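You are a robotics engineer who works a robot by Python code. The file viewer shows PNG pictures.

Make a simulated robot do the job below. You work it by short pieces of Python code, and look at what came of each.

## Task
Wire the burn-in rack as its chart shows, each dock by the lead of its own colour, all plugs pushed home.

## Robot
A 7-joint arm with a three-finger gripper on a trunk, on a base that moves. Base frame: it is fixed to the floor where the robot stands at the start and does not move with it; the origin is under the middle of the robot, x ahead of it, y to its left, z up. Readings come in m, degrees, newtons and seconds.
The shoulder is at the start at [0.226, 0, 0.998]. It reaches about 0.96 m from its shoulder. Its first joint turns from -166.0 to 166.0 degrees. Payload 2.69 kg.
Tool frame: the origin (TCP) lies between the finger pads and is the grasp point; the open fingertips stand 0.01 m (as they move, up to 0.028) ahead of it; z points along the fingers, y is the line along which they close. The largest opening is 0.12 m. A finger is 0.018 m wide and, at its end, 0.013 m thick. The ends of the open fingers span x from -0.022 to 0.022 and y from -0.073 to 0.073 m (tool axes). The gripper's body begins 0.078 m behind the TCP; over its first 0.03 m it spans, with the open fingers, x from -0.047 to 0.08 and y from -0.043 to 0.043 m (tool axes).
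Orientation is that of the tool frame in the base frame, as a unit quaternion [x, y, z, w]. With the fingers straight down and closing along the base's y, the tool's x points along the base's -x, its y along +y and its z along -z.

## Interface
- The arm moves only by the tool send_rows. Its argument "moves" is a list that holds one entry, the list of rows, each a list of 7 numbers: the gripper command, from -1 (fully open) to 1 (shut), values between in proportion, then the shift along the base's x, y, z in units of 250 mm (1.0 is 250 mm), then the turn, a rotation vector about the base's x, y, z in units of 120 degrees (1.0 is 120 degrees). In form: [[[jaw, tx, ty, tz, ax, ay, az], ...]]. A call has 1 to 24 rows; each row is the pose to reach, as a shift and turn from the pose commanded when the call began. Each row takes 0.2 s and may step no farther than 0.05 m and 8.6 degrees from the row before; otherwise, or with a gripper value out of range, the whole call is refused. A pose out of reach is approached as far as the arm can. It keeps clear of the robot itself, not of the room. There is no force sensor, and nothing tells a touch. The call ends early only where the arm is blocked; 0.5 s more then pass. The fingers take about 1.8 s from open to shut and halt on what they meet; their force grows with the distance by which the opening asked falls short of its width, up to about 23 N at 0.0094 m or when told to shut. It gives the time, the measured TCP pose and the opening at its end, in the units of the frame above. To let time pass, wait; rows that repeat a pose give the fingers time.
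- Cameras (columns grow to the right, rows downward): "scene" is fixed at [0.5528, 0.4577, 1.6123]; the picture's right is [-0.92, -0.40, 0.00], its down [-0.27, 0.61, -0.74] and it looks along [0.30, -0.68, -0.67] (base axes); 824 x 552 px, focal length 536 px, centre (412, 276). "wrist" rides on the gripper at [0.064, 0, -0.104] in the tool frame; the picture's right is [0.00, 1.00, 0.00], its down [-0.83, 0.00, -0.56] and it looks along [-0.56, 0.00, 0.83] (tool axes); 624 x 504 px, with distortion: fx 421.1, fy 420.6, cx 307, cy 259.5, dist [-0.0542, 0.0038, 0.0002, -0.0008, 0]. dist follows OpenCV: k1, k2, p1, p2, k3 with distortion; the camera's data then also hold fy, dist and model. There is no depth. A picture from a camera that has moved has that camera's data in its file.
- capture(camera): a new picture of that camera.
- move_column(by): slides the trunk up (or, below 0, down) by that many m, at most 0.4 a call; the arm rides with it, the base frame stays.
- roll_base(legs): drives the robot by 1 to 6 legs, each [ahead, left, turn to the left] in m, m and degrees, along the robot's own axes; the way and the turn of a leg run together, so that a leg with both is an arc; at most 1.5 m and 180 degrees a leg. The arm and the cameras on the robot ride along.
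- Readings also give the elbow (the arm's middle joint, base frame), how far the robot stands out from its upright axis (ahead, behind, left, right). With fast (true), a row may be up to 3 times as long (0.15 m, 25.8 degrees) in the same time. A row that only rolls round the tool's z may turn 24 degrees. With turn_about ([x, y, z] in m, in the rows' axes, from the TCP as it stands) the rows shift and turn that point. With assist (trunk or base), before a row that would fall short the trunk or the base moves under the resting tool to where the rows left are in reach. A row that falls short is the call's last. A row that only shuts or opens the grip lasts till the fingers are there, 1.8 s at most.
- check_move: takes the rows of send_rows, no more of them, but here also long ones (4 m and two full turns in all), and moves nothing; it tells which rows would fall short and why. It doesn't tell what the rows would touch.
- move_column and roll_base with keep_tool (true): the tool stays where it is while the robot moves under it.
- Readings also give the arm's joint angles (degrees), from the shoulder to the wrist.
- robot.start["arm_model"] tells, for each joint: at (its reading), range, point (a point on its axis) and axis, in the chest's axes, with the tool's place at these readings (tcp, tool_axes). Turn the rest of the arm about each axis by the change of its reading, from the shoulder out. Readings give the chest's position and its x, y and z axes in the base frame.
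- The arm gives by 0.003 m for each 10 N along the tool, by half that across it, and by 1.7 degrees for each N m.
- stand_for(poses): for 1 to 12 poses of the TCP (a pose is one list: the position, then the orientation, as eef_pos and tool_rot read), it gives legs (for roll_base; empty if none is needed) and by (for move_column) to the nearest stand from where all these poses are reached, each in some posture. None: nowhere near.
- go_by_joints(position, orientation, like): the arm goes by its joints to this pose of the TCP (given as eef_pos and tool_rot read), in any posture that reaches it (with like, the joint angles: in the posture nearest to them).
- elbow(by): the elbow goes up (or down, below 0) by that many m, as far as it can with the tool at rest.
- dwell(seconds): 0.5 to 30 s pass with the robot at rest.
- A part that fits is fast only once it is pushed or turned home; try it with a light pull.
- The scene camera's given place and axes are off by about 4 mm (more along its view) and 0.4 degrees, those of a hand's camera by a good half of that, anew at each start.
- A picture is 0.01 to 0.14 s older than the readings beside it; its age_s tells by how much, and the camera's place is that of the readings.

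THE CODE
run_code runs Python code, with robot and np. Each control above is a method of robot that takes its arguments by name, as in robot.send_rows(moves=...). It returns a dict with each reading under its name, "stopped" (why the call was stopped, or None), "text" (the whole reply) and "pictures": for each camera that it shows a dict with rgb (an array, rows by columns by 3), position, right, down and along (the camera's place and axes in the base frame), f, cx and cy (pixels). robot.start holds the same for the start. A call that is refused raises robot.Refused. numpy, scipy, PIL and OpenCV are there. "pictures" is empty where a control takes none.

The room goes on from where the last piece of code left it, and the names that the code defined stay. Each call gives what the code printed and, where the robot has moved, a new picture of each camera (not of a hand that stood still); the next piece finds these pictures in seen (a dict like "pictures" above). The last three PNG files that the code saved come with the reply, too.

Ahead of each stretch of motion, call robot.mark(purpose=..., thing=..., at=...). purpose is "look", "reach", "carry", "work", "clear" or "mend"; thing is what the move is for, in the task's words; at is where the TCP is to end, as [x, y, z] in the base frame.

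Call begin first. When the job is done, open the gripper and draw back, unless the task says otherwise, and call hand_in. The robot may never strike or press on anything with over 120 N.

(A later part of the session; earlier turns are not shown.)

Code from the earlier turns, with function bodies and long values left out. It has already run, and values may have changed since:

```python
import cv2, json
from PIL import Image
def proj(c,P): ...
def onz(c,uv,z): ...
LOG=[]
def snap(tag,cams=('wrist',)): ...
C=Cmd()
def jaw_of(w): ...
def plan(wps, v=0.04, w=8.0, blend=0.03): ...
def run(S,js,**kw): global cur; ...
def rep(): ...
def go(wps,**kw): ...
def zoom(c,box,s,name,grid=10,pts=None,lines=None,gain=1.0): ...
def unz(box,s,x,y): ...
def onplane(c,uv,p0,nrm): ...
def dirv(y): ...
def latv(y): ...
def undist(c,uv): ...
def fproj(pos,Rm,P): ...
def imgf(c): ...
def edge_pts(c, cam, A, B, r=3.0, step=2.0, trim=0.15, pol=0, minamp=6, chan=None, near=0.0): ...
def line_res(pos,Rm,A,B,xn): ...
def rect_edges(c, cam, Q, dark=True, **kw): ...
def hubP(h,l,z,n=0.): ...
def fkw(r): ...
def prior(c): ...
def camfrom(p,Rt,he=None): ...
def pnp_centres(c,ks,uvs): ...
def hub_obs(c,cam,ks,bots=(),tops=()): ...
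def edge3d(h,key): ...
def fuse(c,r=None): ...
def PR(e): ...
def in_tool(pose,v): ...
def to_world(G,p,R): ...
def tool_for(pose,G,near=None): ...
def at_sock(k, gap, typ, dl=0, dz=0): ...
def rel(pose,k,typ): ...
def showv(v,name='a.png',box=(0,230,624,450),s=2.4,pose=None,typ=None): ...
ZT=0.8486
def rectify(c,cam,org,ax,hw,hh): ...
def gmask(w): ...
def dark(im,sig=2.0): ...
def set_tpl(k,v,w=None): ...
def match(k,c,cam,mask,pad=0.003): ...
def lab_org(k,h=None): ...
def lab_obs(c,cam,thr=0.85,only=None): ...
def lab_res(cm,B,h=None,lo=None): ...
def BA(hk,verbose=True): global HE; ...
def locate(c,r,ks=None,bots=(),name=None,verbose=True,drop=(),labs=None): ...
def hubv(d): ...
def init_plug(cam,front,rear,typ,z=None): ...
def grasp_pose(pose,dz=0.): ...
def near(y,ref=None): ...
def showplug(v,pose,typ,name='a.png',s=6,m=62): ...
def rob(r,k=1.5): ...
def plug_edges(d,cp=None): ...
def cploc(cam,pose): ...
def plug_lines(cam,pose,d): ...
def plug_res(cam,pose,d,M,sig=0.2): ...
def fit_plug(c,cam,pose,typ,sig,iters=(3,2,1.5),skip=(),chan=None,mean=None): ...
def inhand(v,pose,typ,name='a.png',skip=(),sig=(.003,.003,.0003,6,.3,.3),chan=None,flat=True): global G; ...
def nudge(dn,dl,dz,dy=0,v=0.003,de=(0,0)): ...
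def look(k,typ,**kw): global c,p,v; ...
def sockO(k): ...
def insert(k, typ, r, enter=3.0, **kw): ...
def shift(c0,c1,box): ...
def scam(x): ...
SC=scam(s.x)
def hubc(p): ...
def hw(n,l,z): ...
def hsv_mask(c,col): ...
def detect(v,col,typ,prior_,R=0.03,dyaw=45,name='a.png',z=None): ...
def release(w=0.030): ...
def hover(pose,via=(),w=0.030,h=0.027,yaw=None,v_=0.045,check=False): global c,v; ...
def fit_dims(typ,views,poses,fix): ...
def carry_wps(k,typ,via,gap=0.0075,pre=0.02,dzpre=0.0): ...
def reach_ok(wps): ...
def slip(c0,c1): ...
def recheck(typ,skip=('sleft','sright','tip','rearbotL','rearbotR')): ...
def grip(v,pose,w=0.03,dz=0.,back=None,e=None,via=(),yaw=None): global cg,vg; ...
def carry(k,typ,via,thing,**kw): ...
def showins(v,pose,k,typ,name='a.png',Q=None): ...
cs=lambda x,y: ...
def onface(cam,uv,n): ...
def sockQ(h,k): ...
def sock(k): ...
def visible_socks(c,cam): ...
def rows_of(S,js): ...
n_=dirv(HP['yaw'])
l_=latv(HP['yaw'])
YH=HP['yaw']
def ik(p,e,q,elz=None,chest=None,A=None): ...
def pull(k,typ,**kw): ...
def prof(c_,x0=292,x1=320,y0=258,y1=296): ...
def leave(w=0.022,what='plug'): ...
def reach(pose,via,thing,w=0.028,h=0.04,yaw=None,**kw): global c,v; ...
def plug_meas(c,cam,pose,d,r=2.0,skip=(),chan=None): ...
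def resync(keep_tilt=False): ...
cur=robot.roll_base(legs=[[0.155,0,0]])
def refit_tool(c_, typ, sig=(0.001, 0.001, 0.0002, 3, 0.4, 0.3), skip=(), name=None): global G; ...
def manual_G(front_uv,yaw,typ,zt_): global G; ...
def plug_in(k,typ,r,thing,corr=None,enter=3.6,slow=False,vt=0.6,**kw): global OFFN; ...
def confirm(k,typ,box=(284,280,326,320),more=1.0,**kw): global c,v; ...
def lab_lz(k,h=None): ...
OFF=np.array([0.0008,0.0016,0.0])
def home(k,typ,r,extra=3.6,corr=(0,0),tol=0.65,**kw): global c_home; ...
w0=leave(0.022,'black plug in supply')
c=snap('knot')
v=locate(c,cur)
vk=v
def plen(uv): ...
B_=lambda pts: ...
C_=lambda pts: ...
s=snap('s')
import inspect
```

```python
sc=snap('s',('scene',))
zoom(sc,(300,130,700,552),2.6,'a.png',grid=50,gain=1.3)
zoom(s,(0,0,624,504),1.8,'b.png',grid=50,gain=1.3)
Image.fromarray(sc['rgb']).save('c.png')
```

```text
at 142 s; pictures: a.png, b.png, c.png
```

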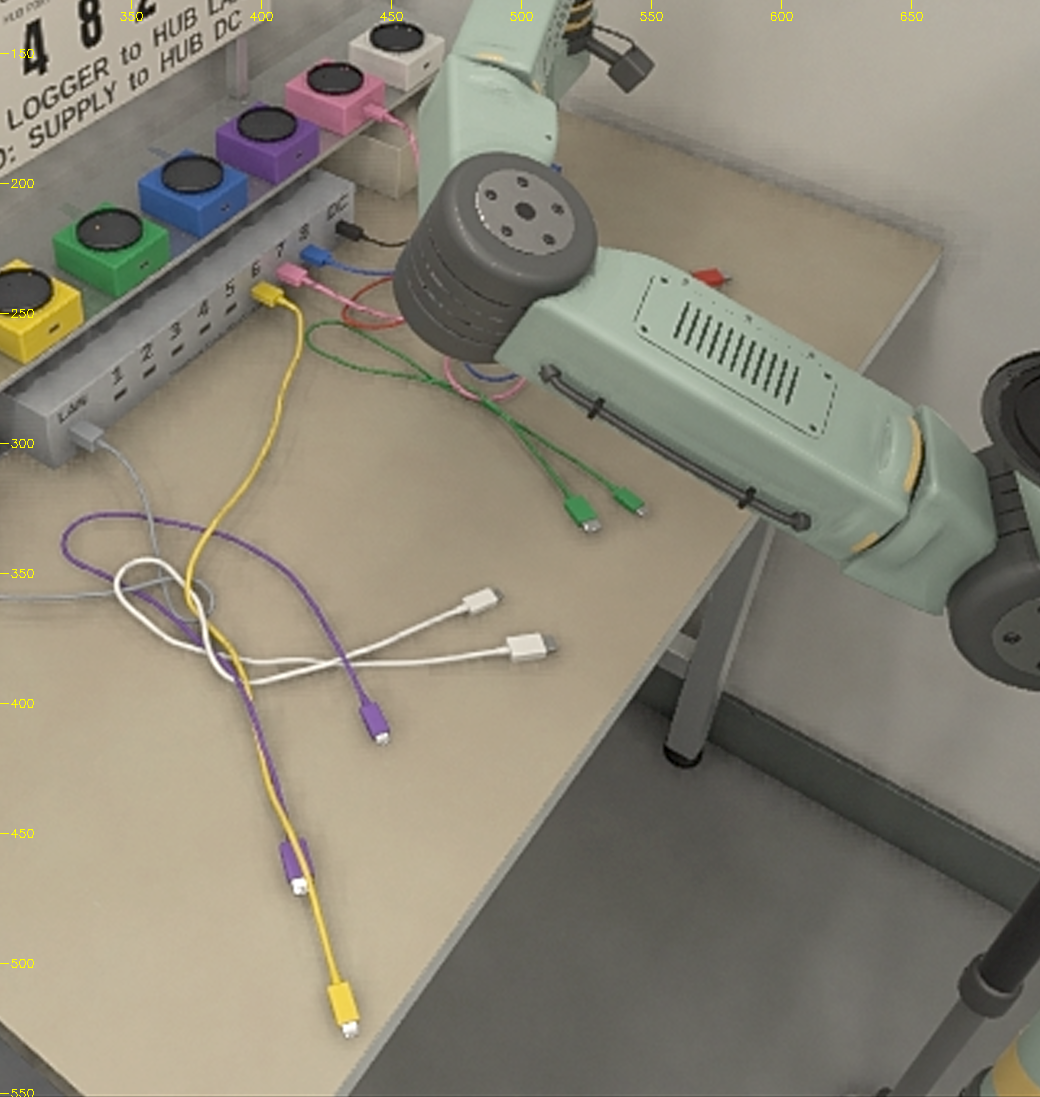

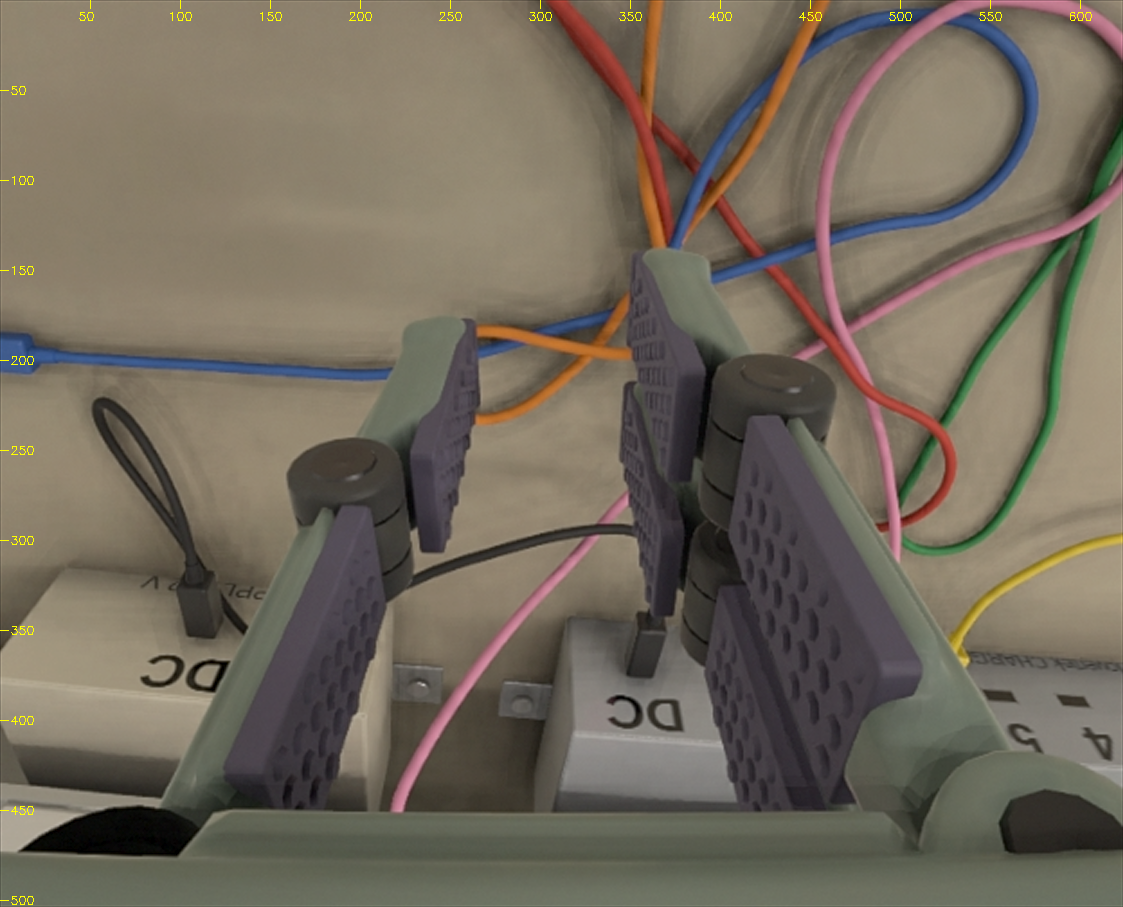

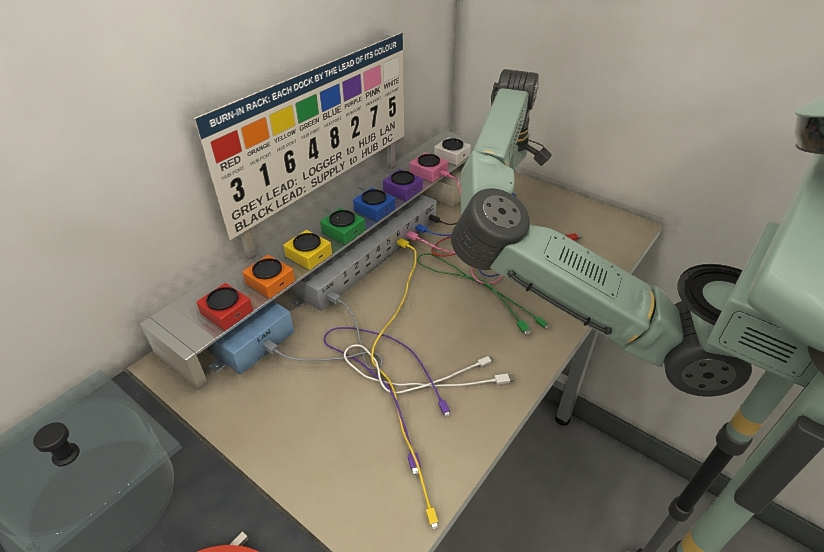

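```python
for i,p in list(enumerate(LOG))[-30:]:
    print(i,p['tag'],p['cam'],np.round(hubc(np.array(p['eef_pos'])),3) if p.get('eef_pos') is not None else None)
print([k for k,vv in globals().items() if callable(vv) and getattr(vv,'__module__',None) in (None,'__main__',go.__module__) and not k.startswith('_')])
```

```text
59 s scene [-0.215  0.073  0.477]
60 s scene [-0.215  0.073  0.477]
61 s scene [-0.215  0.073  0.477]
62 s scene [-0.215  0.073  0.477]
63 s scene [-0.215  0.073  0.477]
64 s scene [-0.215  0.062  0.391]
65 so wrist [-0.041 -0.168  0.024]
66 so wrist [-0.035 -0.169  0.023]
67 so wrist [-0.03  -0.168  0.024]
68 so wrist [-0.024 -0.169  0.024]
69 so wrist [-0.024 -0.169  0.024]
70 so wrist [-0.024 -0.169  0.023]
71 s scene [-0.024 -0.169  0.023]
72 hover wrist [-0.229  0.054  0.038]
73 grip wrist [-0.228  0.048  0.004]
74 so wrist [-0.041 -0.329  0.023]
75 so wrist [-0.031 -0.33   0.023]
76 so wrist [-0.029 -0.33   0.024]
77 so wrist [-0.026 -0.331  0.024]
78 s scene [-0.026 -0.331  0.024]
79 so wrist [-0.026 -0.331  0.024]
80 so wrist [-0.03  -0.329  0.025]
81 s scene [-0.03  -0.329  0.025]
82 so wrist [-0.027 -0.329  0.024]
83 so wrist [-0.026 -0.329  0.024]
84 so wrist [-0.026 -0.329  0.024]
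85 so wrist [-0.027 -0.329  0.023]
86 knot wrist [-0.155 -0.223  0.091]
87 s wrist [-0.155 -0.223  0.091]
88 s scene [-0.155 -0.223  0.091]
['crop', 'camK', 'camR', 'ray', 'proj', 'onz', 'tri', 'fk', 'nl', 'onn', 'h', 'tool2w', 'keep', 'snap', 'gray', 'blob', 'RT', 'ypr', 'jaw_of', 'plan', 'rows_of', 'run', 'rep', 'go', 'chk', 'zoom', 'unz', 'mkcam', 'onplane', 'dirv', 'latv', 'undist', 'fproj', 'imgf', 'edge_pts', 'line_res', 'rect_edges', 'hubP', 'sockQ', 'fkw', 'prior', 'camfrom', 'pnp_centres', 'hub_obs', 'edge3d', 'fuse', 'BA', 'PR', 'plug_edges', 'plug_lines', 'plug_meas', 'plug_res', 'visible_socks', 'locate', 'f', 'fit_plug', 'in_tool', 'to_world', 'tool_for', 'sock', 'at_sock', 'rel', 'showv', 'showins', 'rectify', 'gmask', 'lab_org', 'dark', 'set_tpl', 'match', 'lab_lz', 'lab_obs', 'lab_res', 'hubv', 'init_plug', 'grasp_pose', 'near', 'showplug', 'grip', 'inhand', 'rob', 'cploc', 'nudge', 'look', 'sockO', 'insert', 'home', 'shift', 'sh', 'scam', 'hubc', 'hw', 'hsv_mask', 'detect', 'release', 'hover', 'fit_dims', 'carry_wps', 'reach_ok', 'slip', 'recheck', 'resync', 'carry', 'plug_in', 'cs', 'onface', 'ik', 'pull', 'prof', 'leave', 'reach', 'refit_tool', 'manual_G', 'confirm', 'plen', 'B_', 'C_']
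at 142 s; pictures: none, as the robot has not moved
```

```python
def topv(img,cam,n0,n1,l0,l1,res,name,z=None,gain=1.2,grid=0.05):
    z=ZT+0.002 if z is None else z
    N=np.arange(n1,n0,-res);L=np.arange(l1,l0,-res);LL,NN=np.meshgrid(L,N)
    o=hw(0,0,z)
    P=o+NN[...,None]*n_+LL[...,None]*l_
    uv=proj(cam,P.reshape(-1,3)).astype(np.float32).reshape(*LL.shape,2)
    im=cv2.remap(img['rgb'],uv[...,0],uv[...,1],cv2.INTER_CUBIC)
    im=np.ascontiguousarray(np.uint8(255*(im/255.)**(1/gain)))
    for x in np.arange(np.ceil(l0/grid)*grid,l1,grid):
        X=int((l1-x)/res);cv2.line(im,(X,0),(X,8),(255,255,0),1);cv2.putText(im,'%.2f'%x,(X-14,20),0,0.4,(255,255,0),1)
    for x in np.arange(np.ceil(n0/grid)*grid,n1,grid):
        Y=int((n1-x)/res);cv2.line(im,(0,Y),(8,Y),(255,255,0),1);cv2.putText(im,'%.2f'%x,(10,Y+4),0,0.4,(255,255,0),1)
    if name: Image.fromarray(im).save(name)
    return im
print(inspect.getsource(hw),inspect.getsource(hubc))
topv(LOG[81],SC,-0.46,0.06,-0.52,0.52,0.0008,'a.png')
topv(LOG[86],vk['cam'],-0.30,0.0,-0.42,0.0,0.0004,'b.png')
topv(LOG[71],SC,-0.46,0.06,-0.52,0.1,0.0006,'c.png')
```

```text
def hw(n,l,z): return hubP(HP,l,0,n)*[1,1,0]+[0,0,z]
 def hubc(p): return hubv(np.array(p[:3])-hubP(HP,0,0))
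at 142 s; pictures: a.png, b.png, c.png
```

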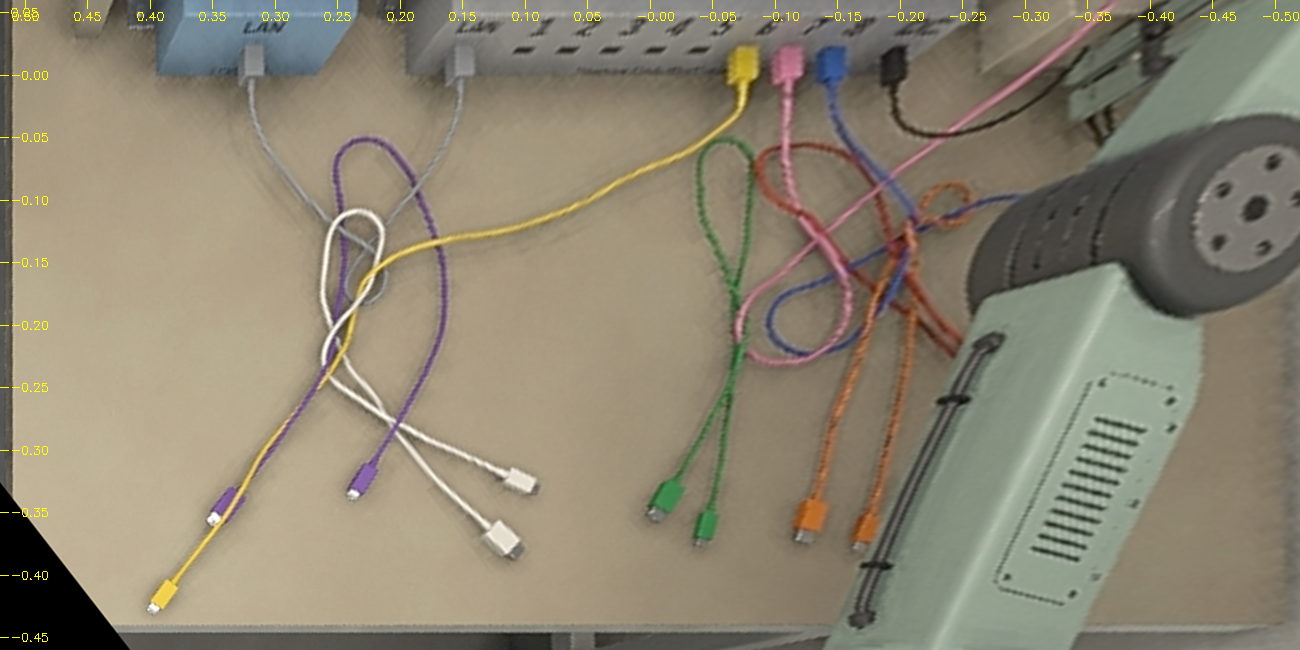

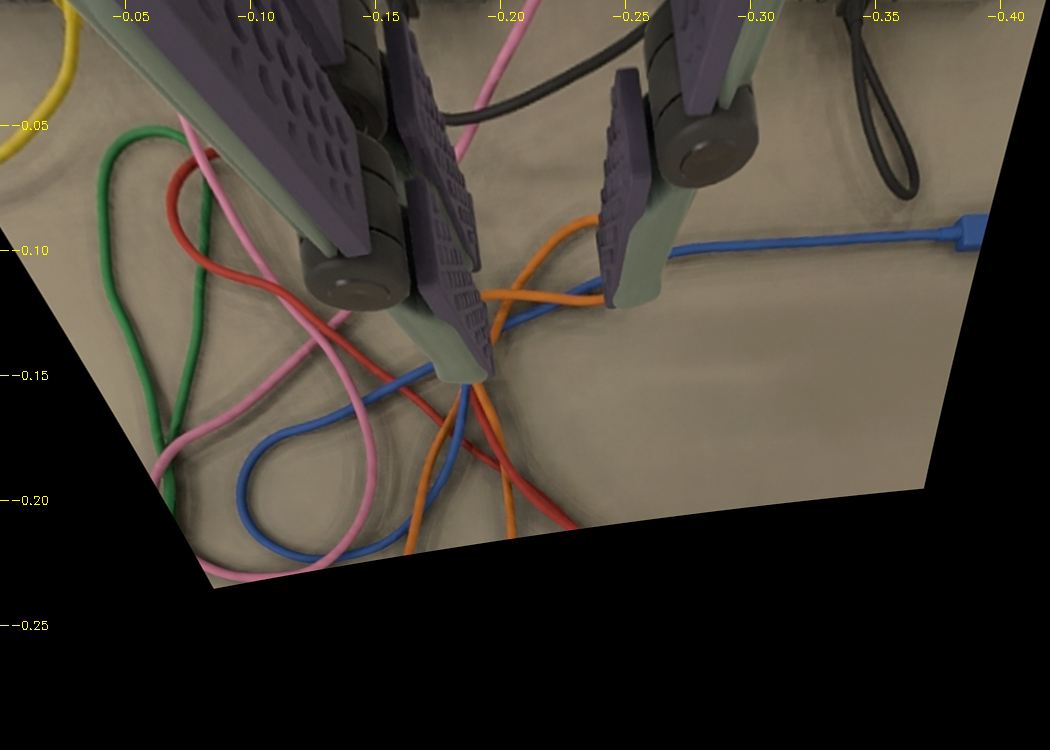

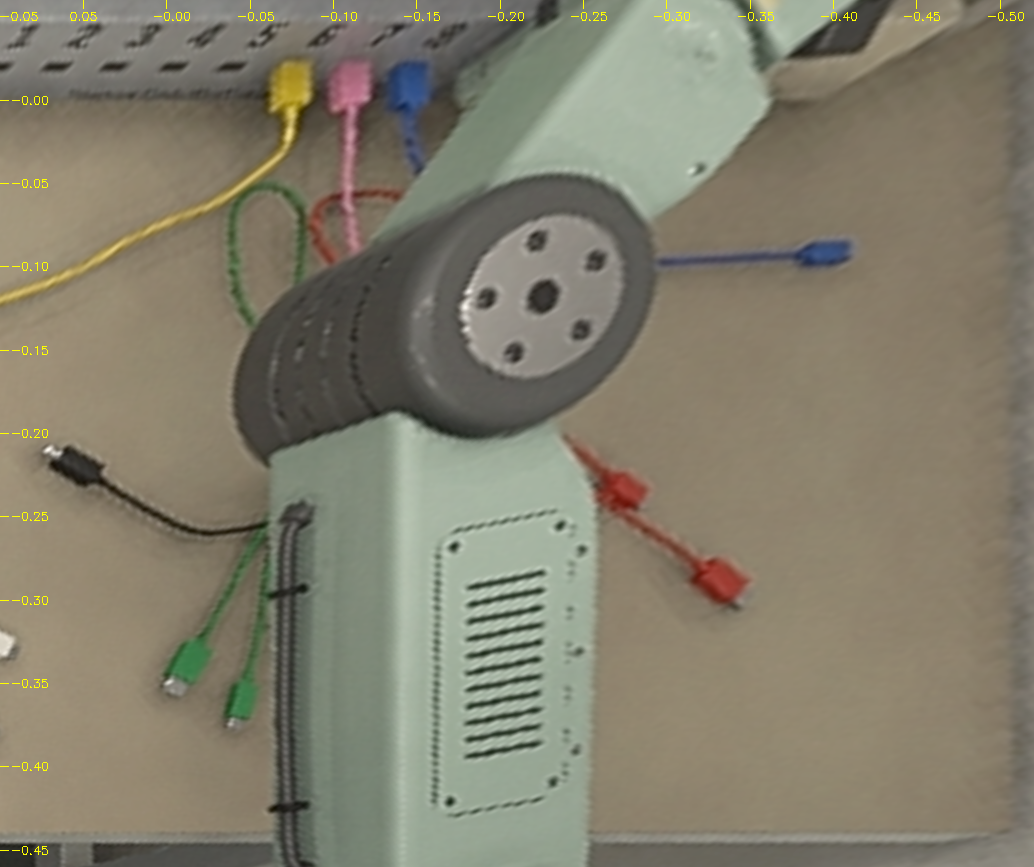

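```python
zoom(sc,(405,215,475,285),12,'a.png',grid=10,gain=1.3)
zoom(s,(430,150,590,330),5,'b.png',grid=10,gain=1.3)
```

```text
at 142 s; pictures: a.png, b.png
```

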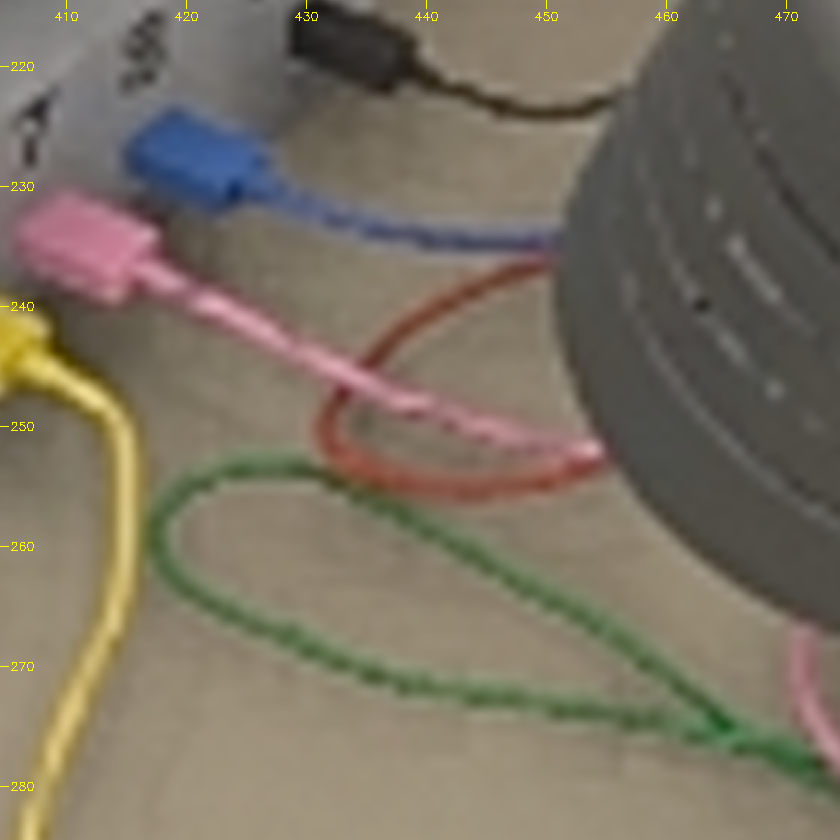

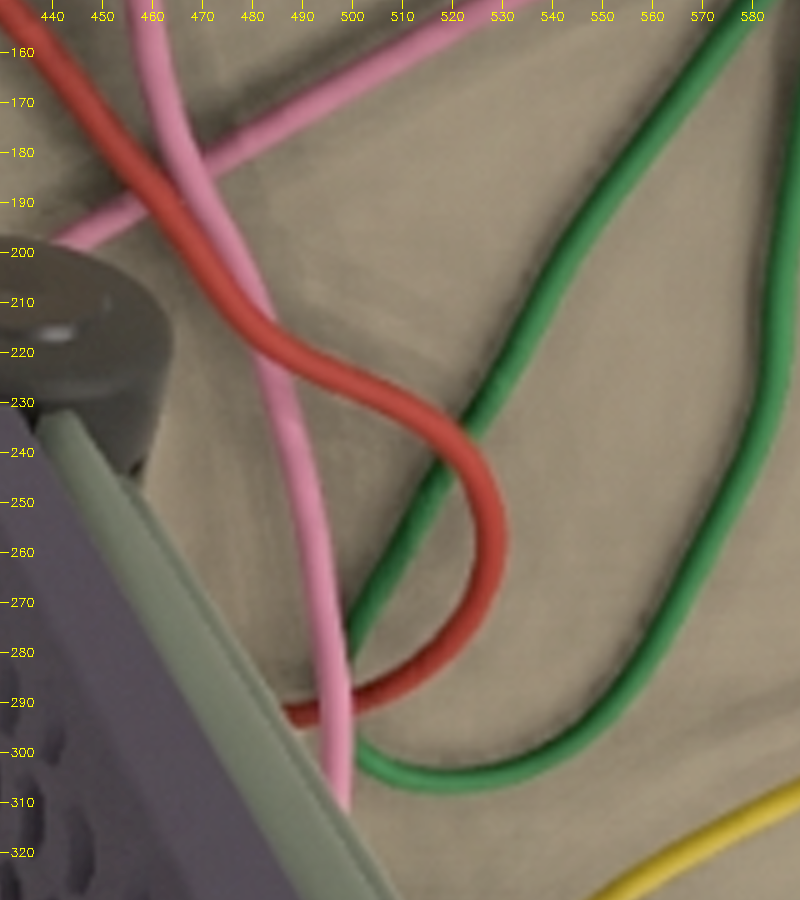

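```python
def curve3d(cam1,pts1,cam2,pts2,z0=0.002,z1=0.04):
    # for each pixel in cam1 find the height at which it projects on the polyline pts2 of cam2
    P2=np.array(pts2,float);D=np.vstack([P2[i]+(P2[i+1]-P2[i])*np.linspace(0,1,40)[:,None] for i in range(len(P2)-1)])
    out=[]
    for u in pts1:
        zs=np.arange(z0,z1,0.0005);Q=np.array([onz(cam1,np.array(u,float),ZT+z) for z in zs]);uv=proj(cam2,Q)
        d=np.linalg.norm(uv[:,None]-D[None],axis=2).min(1);i=d.argmin();hc=hubc(Q[i]);out.append(Q[i])
        print(u,'n,l',np.round(hc[:2],4),'h',round(zs[i],4),'res',round(d[i],2))
    return np.array(out)
redS=[(450,236.5),(445,238),(440,240.5),(436,244),(433,247.5),(431.7,250.5),(433,253),(437,254.8),(443,255.5),(449,254.5),(455,253)]
pinkS=[(416,237),(424,241),(432,245.5),(440,248.6),(448,251),(455,252)]
print('red');Rb=curve3d(vk['cam'],[(484,218),(498,225),(511,231),(521,239),(526,248),(528,257),(526,267),(520,277),(511,285),(502,289),(490,292.5)],SC,redS)
print('pink');Pk=curve3d(vk['cam'],[(485,227),(490,249),(494,268),(497,290),(497,305)],SC,pinkS)
print('green',[np.round(hubc(onz(vk['cam'],np.array(u,float),ZT+0.002))[:2],3) for u in [(540,204),(524,234),(511,257),(501,276),(515,305),(550,292),(570,258),(583,230)]])
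```

```text
red
(484, 218) n,l [-0.1165 -0.1113] h 0.0045 res 2.34
(498, 225) n,l [-0.1168 -0.1056] h 0.012 res 0.62
(511, 231) n,l [-0.116  -0.0989] h 0.016 res 0.03
(521, 239) n,l [-0.112  -0.0911] h 0.0165 res 0.04
(526, 248) n,l [-0.1059 -0.0848] h 0.0155 res 0.01
(528, 257) n,l [-0.0991 -0.0797] h 0.014 res 0.1
(526, 267) n,l [-0.0913 -0.0769] h 0.013 res 0.09
(520, 277) n,l [-0.0829 -0.0767] h 0.012 res 0.08
(511, 285) n,l [-0.0747 -0.0784] h 0.01 res 0.14
(502, 289) n,l [-0.0701 -0.0823] h 0.009 res 0.09
(490, 292.5) n,l [-0.0652 -0.0882] h 0.0075 res 0.07
pink
(485, 227) n,l [-0.113 -0.111] h 0.009 res 0.64
(490, 249) n,l [-0.1001 -0.1037] h 0.0115 res 0.09
(494, 268) n,l [-0.0886 -0.0975] h 0.014 res 0.13
(497, 290) n,l [-0.0752 -0.0916] h 0.018 res 0.1
(497, 305) n,l [-0.0651 -0.0882] h 0.02 res 0.04
green [array([-0.129, -0.08 ]), array([-0.108, -0.081]), array([-0.091, -0.082]), array([-0.075, -0.082]), array([-0.053, -0.062]), array([-0.067, -0.043]), array([-0.095, -0.042]), array([-0.116, -0.044])]
at 142 s; pictures: none, as the robot has not moved
```

```python
yg=YH+21
gp=hw(-0.095,-0.080,ZT+0.034)+0.0048*latv(yg)
print(latv(yg),l_,gp)
j=jaw_of(0.016)
wp=[(gp+[0,0,0.058]-OFF-0.01*l_,yg,j),(gp+[0,0,0.026]-OFF,yg,j,0.025)]
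if reach_ok(wp):
    robot.mark(purpose='reach',thing='red lead (its bend)',at=[float(x) for x in gp])
    go(wp,v=0.046);c=snap('hover');v=locate(c,cur)
    ax=dirv(yg);la=latv(yg);b=gp.copy();b[2]=ZT+0.0135
    th=np.array([b+a*ax-t*la for a,t in [(-.009,.008),(.009,.008),(.009,.021),(-.009,.021),(-.009,.008)]])
    fi=np.array([b+a*ax+t*la for a,t in [(-.022,.008),(.022,.008),(.022,.021),(-.022,.021),(-.022,.008)]])
    zoom(c,(190,80,450,330),4,'a.png',grid=20,lines=[proj(v['cam'],th),proj(v['cam'],fi)],pts=proj(v['cam'],np.r_[Rb,Pk]),gain=1.3)
```

```text
[-0.1284  0.9917  0.    ] [0.2355 0.9719 0.    ] [ 0.879  -0.3914  0.8826]
t 143.2 cmd [ 0.8782 -0.393   0.9086] [7.3778 0.     0.    ] err mm [1.5 4.  0.8] deg [0.07 0.13 0.22] w 0.0158 q [-40.8, 104.8, 82.8, 92.5, 75.1, 96.4, 105.1] chest z 0.9993
locate ['5'] ['5', '6', '8', 'DC'] d mm [-0.13 -0.69 -0.27] deg [ 0.01 -0.01 -0.02] rms 0.56 off [0.22 2.06 0.47]
at 143 s; pictures: scene, wrist, a.png
```

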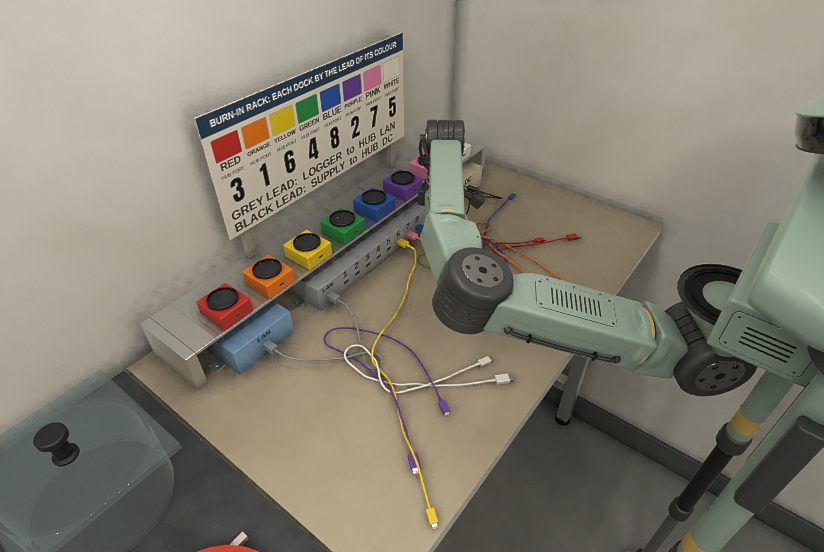

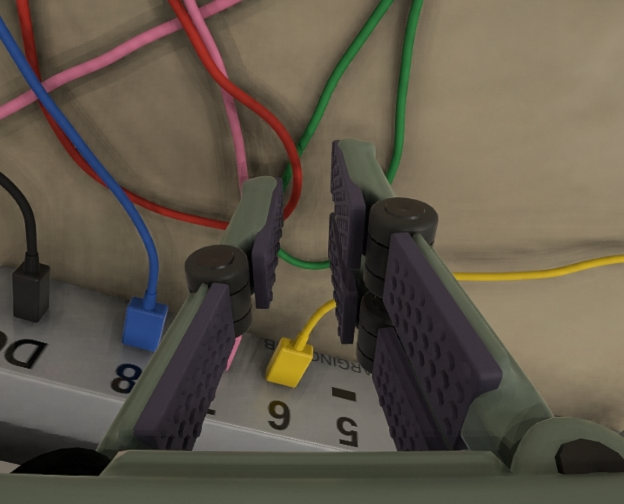

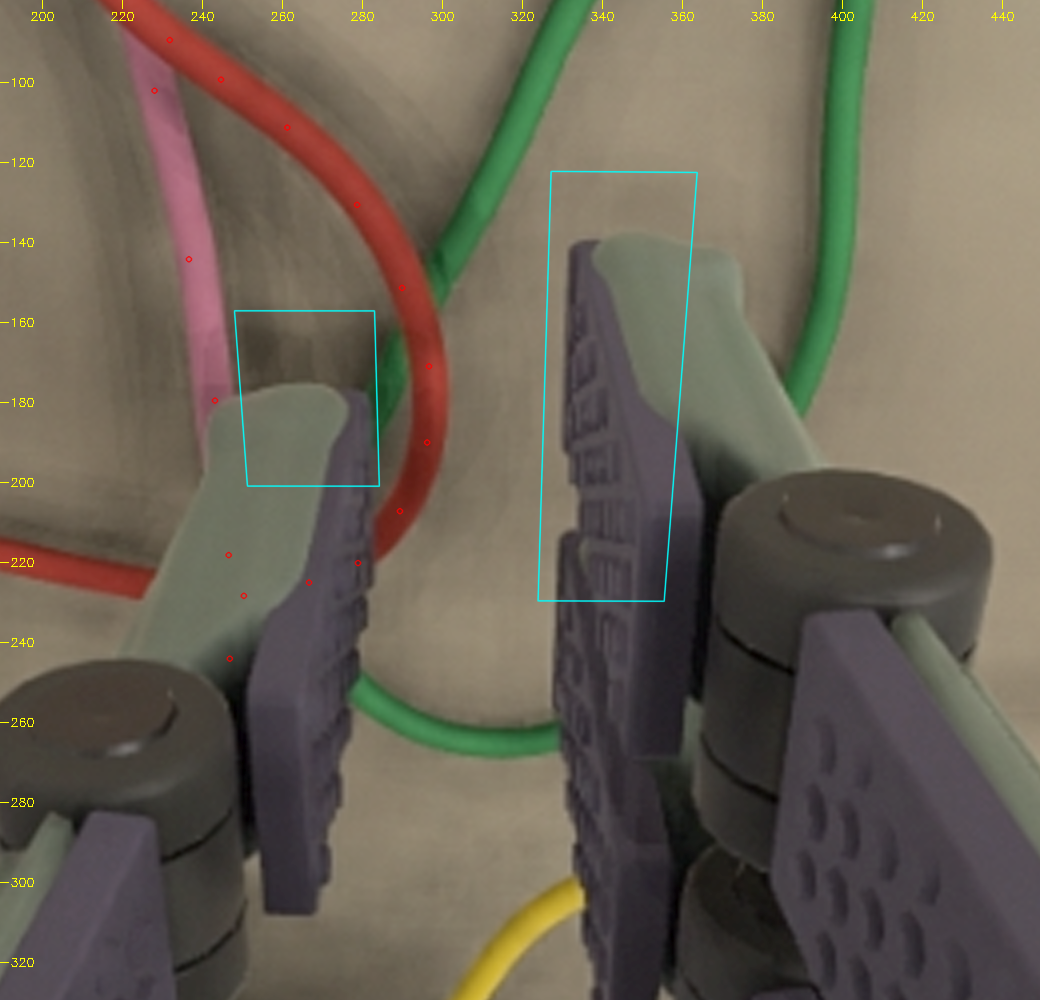

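```python
off=0.5*(v['p']-C.p)+0.5*OFF
p=gp+0.001*latv(yg)-off
S,js=plan([(p,yg,j,0.012)]);S=np.vstack([S,S[-1]]);js=js+[1.0]
run(S,js);rep();cg=snap('grip');vg=locate(cg,cur)
zoom(cg,(190,80,450,330),4,'a.png',grid=20,gain=1.3)
```

```text
t 145.0 cmd [ 0.8781 -0.3922  0.8824] [7.3778 0.     0.    ] err mm [ 0.7  2.3 -0.3] deg [0.07 0.02 0.34] w 0.002 q [-41.1, 102.9, 84.7, 93.9, 77.0, 94.4, 104.6] chest z 0.9993
locate [] [] d mm [0. 0. 0.] deg [0. 0. 0.] rms 0.0 off [0.04 2.39 0.07]
at 145 s; pictures: scene, wrist, a.png
```

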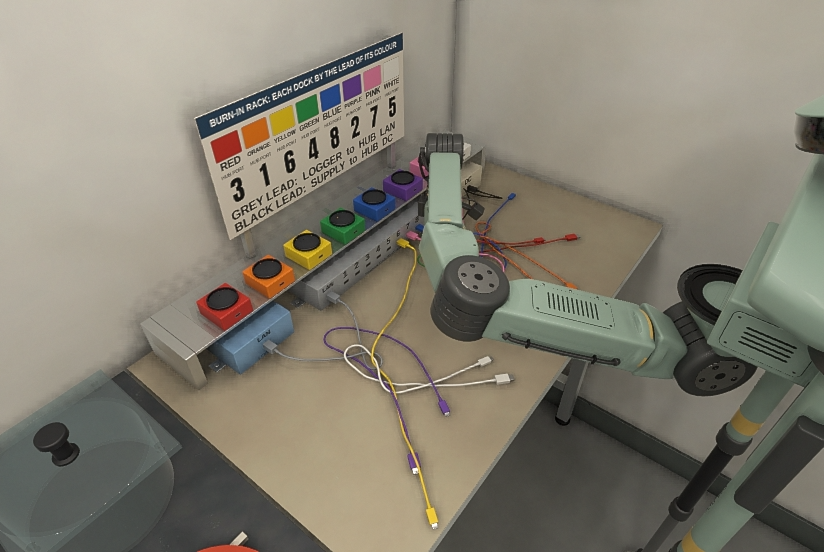

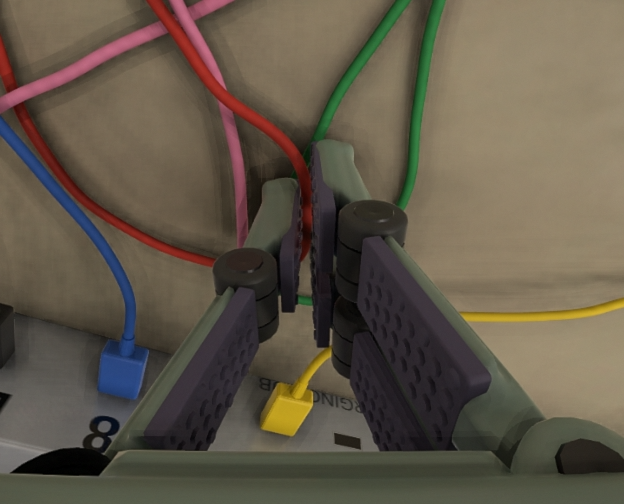

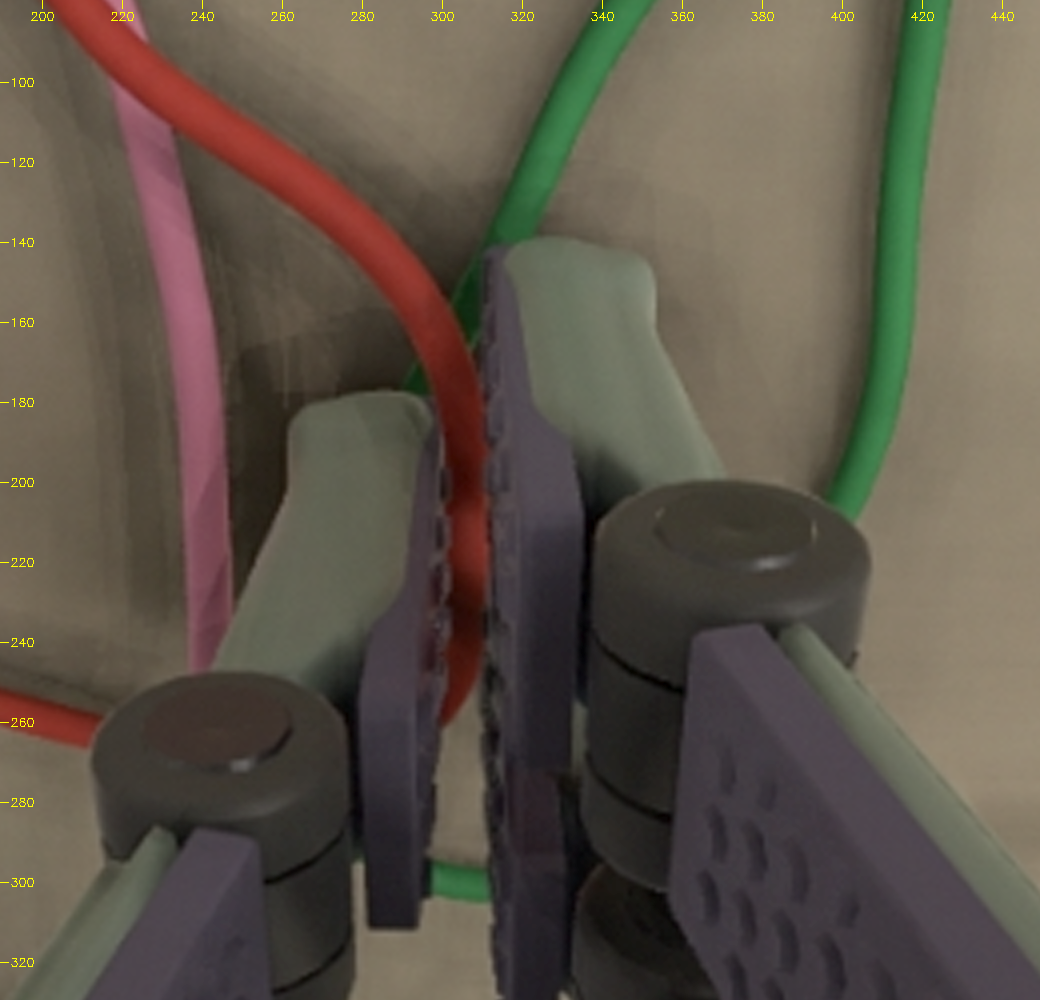

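```python
tp=hw(-0.11,0.15,ZT+0.085)
wp=[(hw(-0.10,-0.045,ZT+0.062),yg-3,1,0.02),(tp,yg-12,1,0.028)]
if reach_ok(wp):
    robot.mark(purpose='work',thing='red lead, drawn out of the tangle',at=[float(x) for x in tp])
    go(wp)
    sc=snap('s',('scene',));topv(sc,SC,-0.46,0.06,-0.52,0.3,0.0007,'a.png')
```

```text
t 147.8 cmd [ 0.9192 -0.1691  0.9336] [-4.6222  0.      0.    ] err mm [-0.1  3.5 -1.6] deg [-0.08  0.44  0.48] w 0.002 q [-63.9, 103.0, 78.0, 89.7, 77.3, 101.7, 142.1] chest z 0.9993
at 148 s; pictures: scene, wrist, a.png
```

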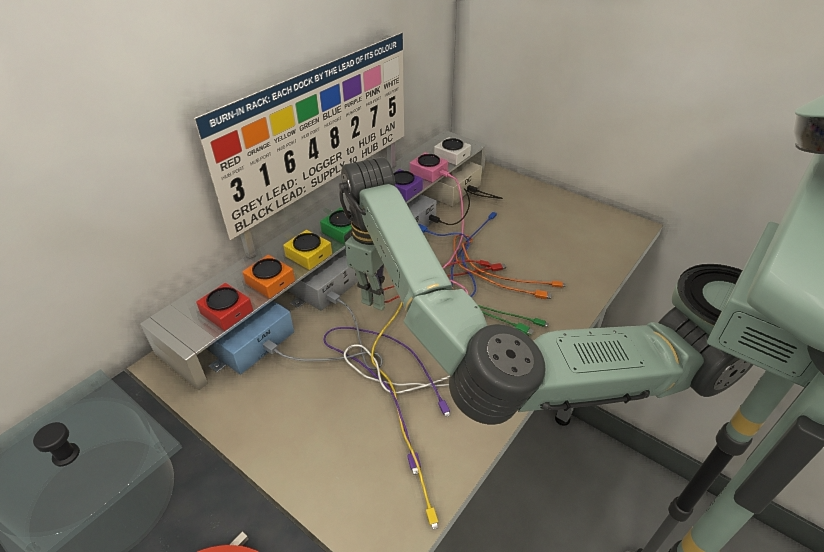

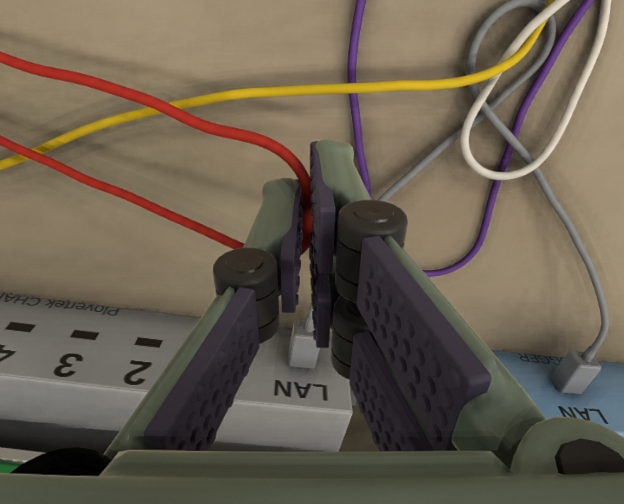

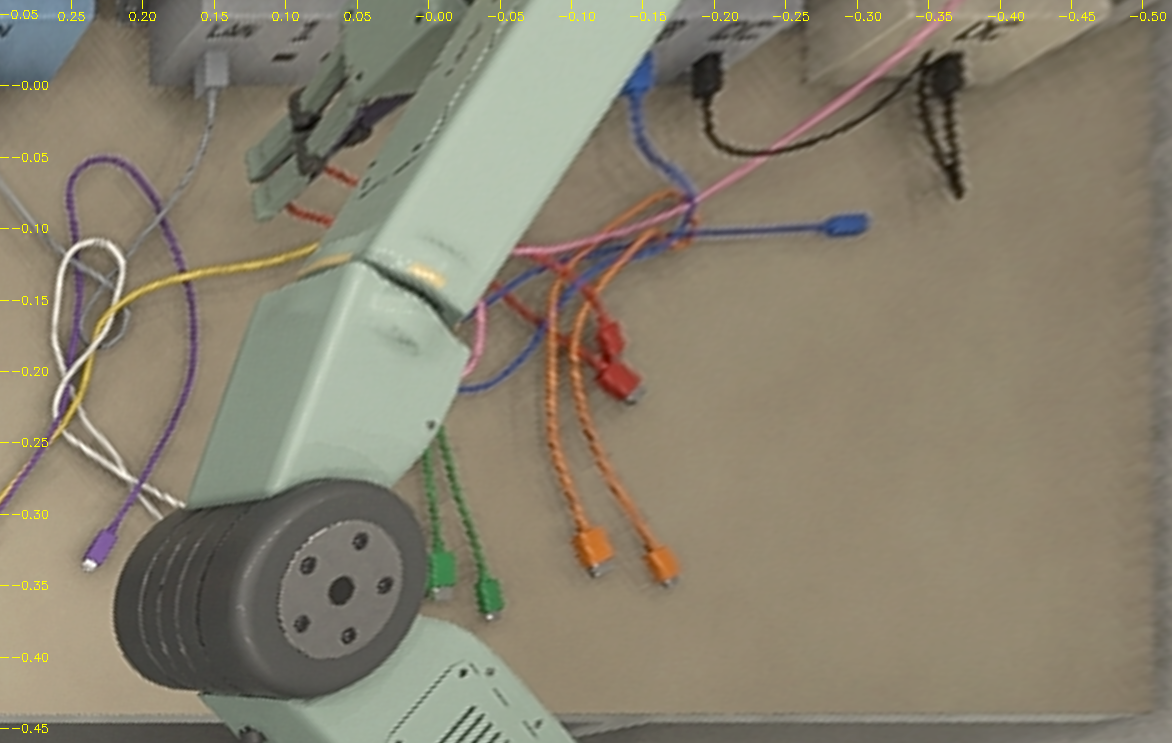

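```python
zoom(sc,(420,200,570,340),7,'a.png',grid=10,gain=1.3)
```

```text
at 148 s; pictures: a.png
```

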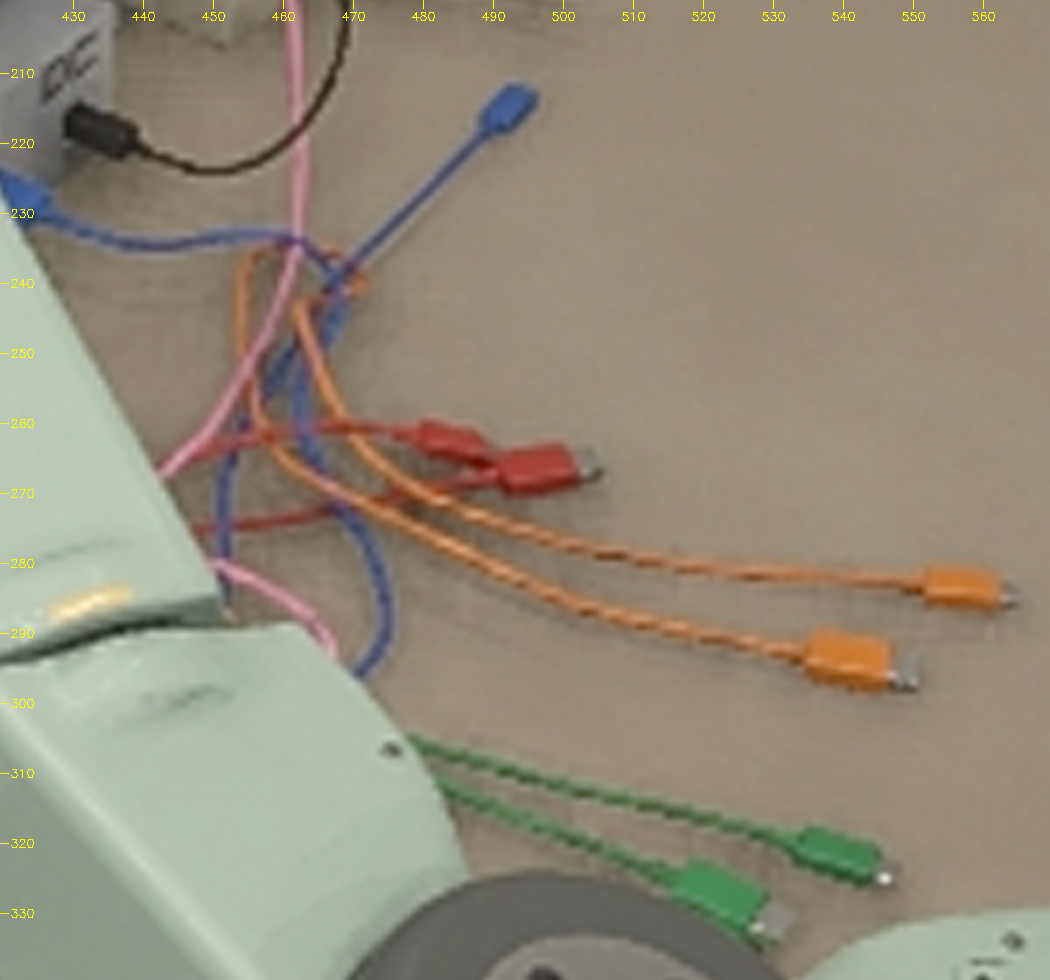

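```python
tp=hw(-0.12,0.29,ZT+0.085)
wp=[(tp,yg-12,1,0.035)]
if reach_ok(wp):
    robot.mark(purpose='work',thing='red lead, drawn out of the tangle',at=[float(x) for x in tp])
    go(wp)
    sc=snap('s',('scene',));topv(sc,SC,-0.46,0.06,-0.42,0.4,0.0007,'a.png');zoom(sc,(380,200,570,340),6,'b.png',grid=10,gain=1.3)
```

```text
t 149.5 cmd [ 0.9425 -0.0307  0.9336] [-4.6222  0.      0.    ] err mm [0.7 1.7 1.7] deg [-0.08  0.31  0.82] w 0.002 q [-70.5, 102.2, 79.0, 77.5, 81.1, 103.2, 161.5] chest z 0.9993
at 149 s; pictures: scene, wrist, a.png, b.png
```

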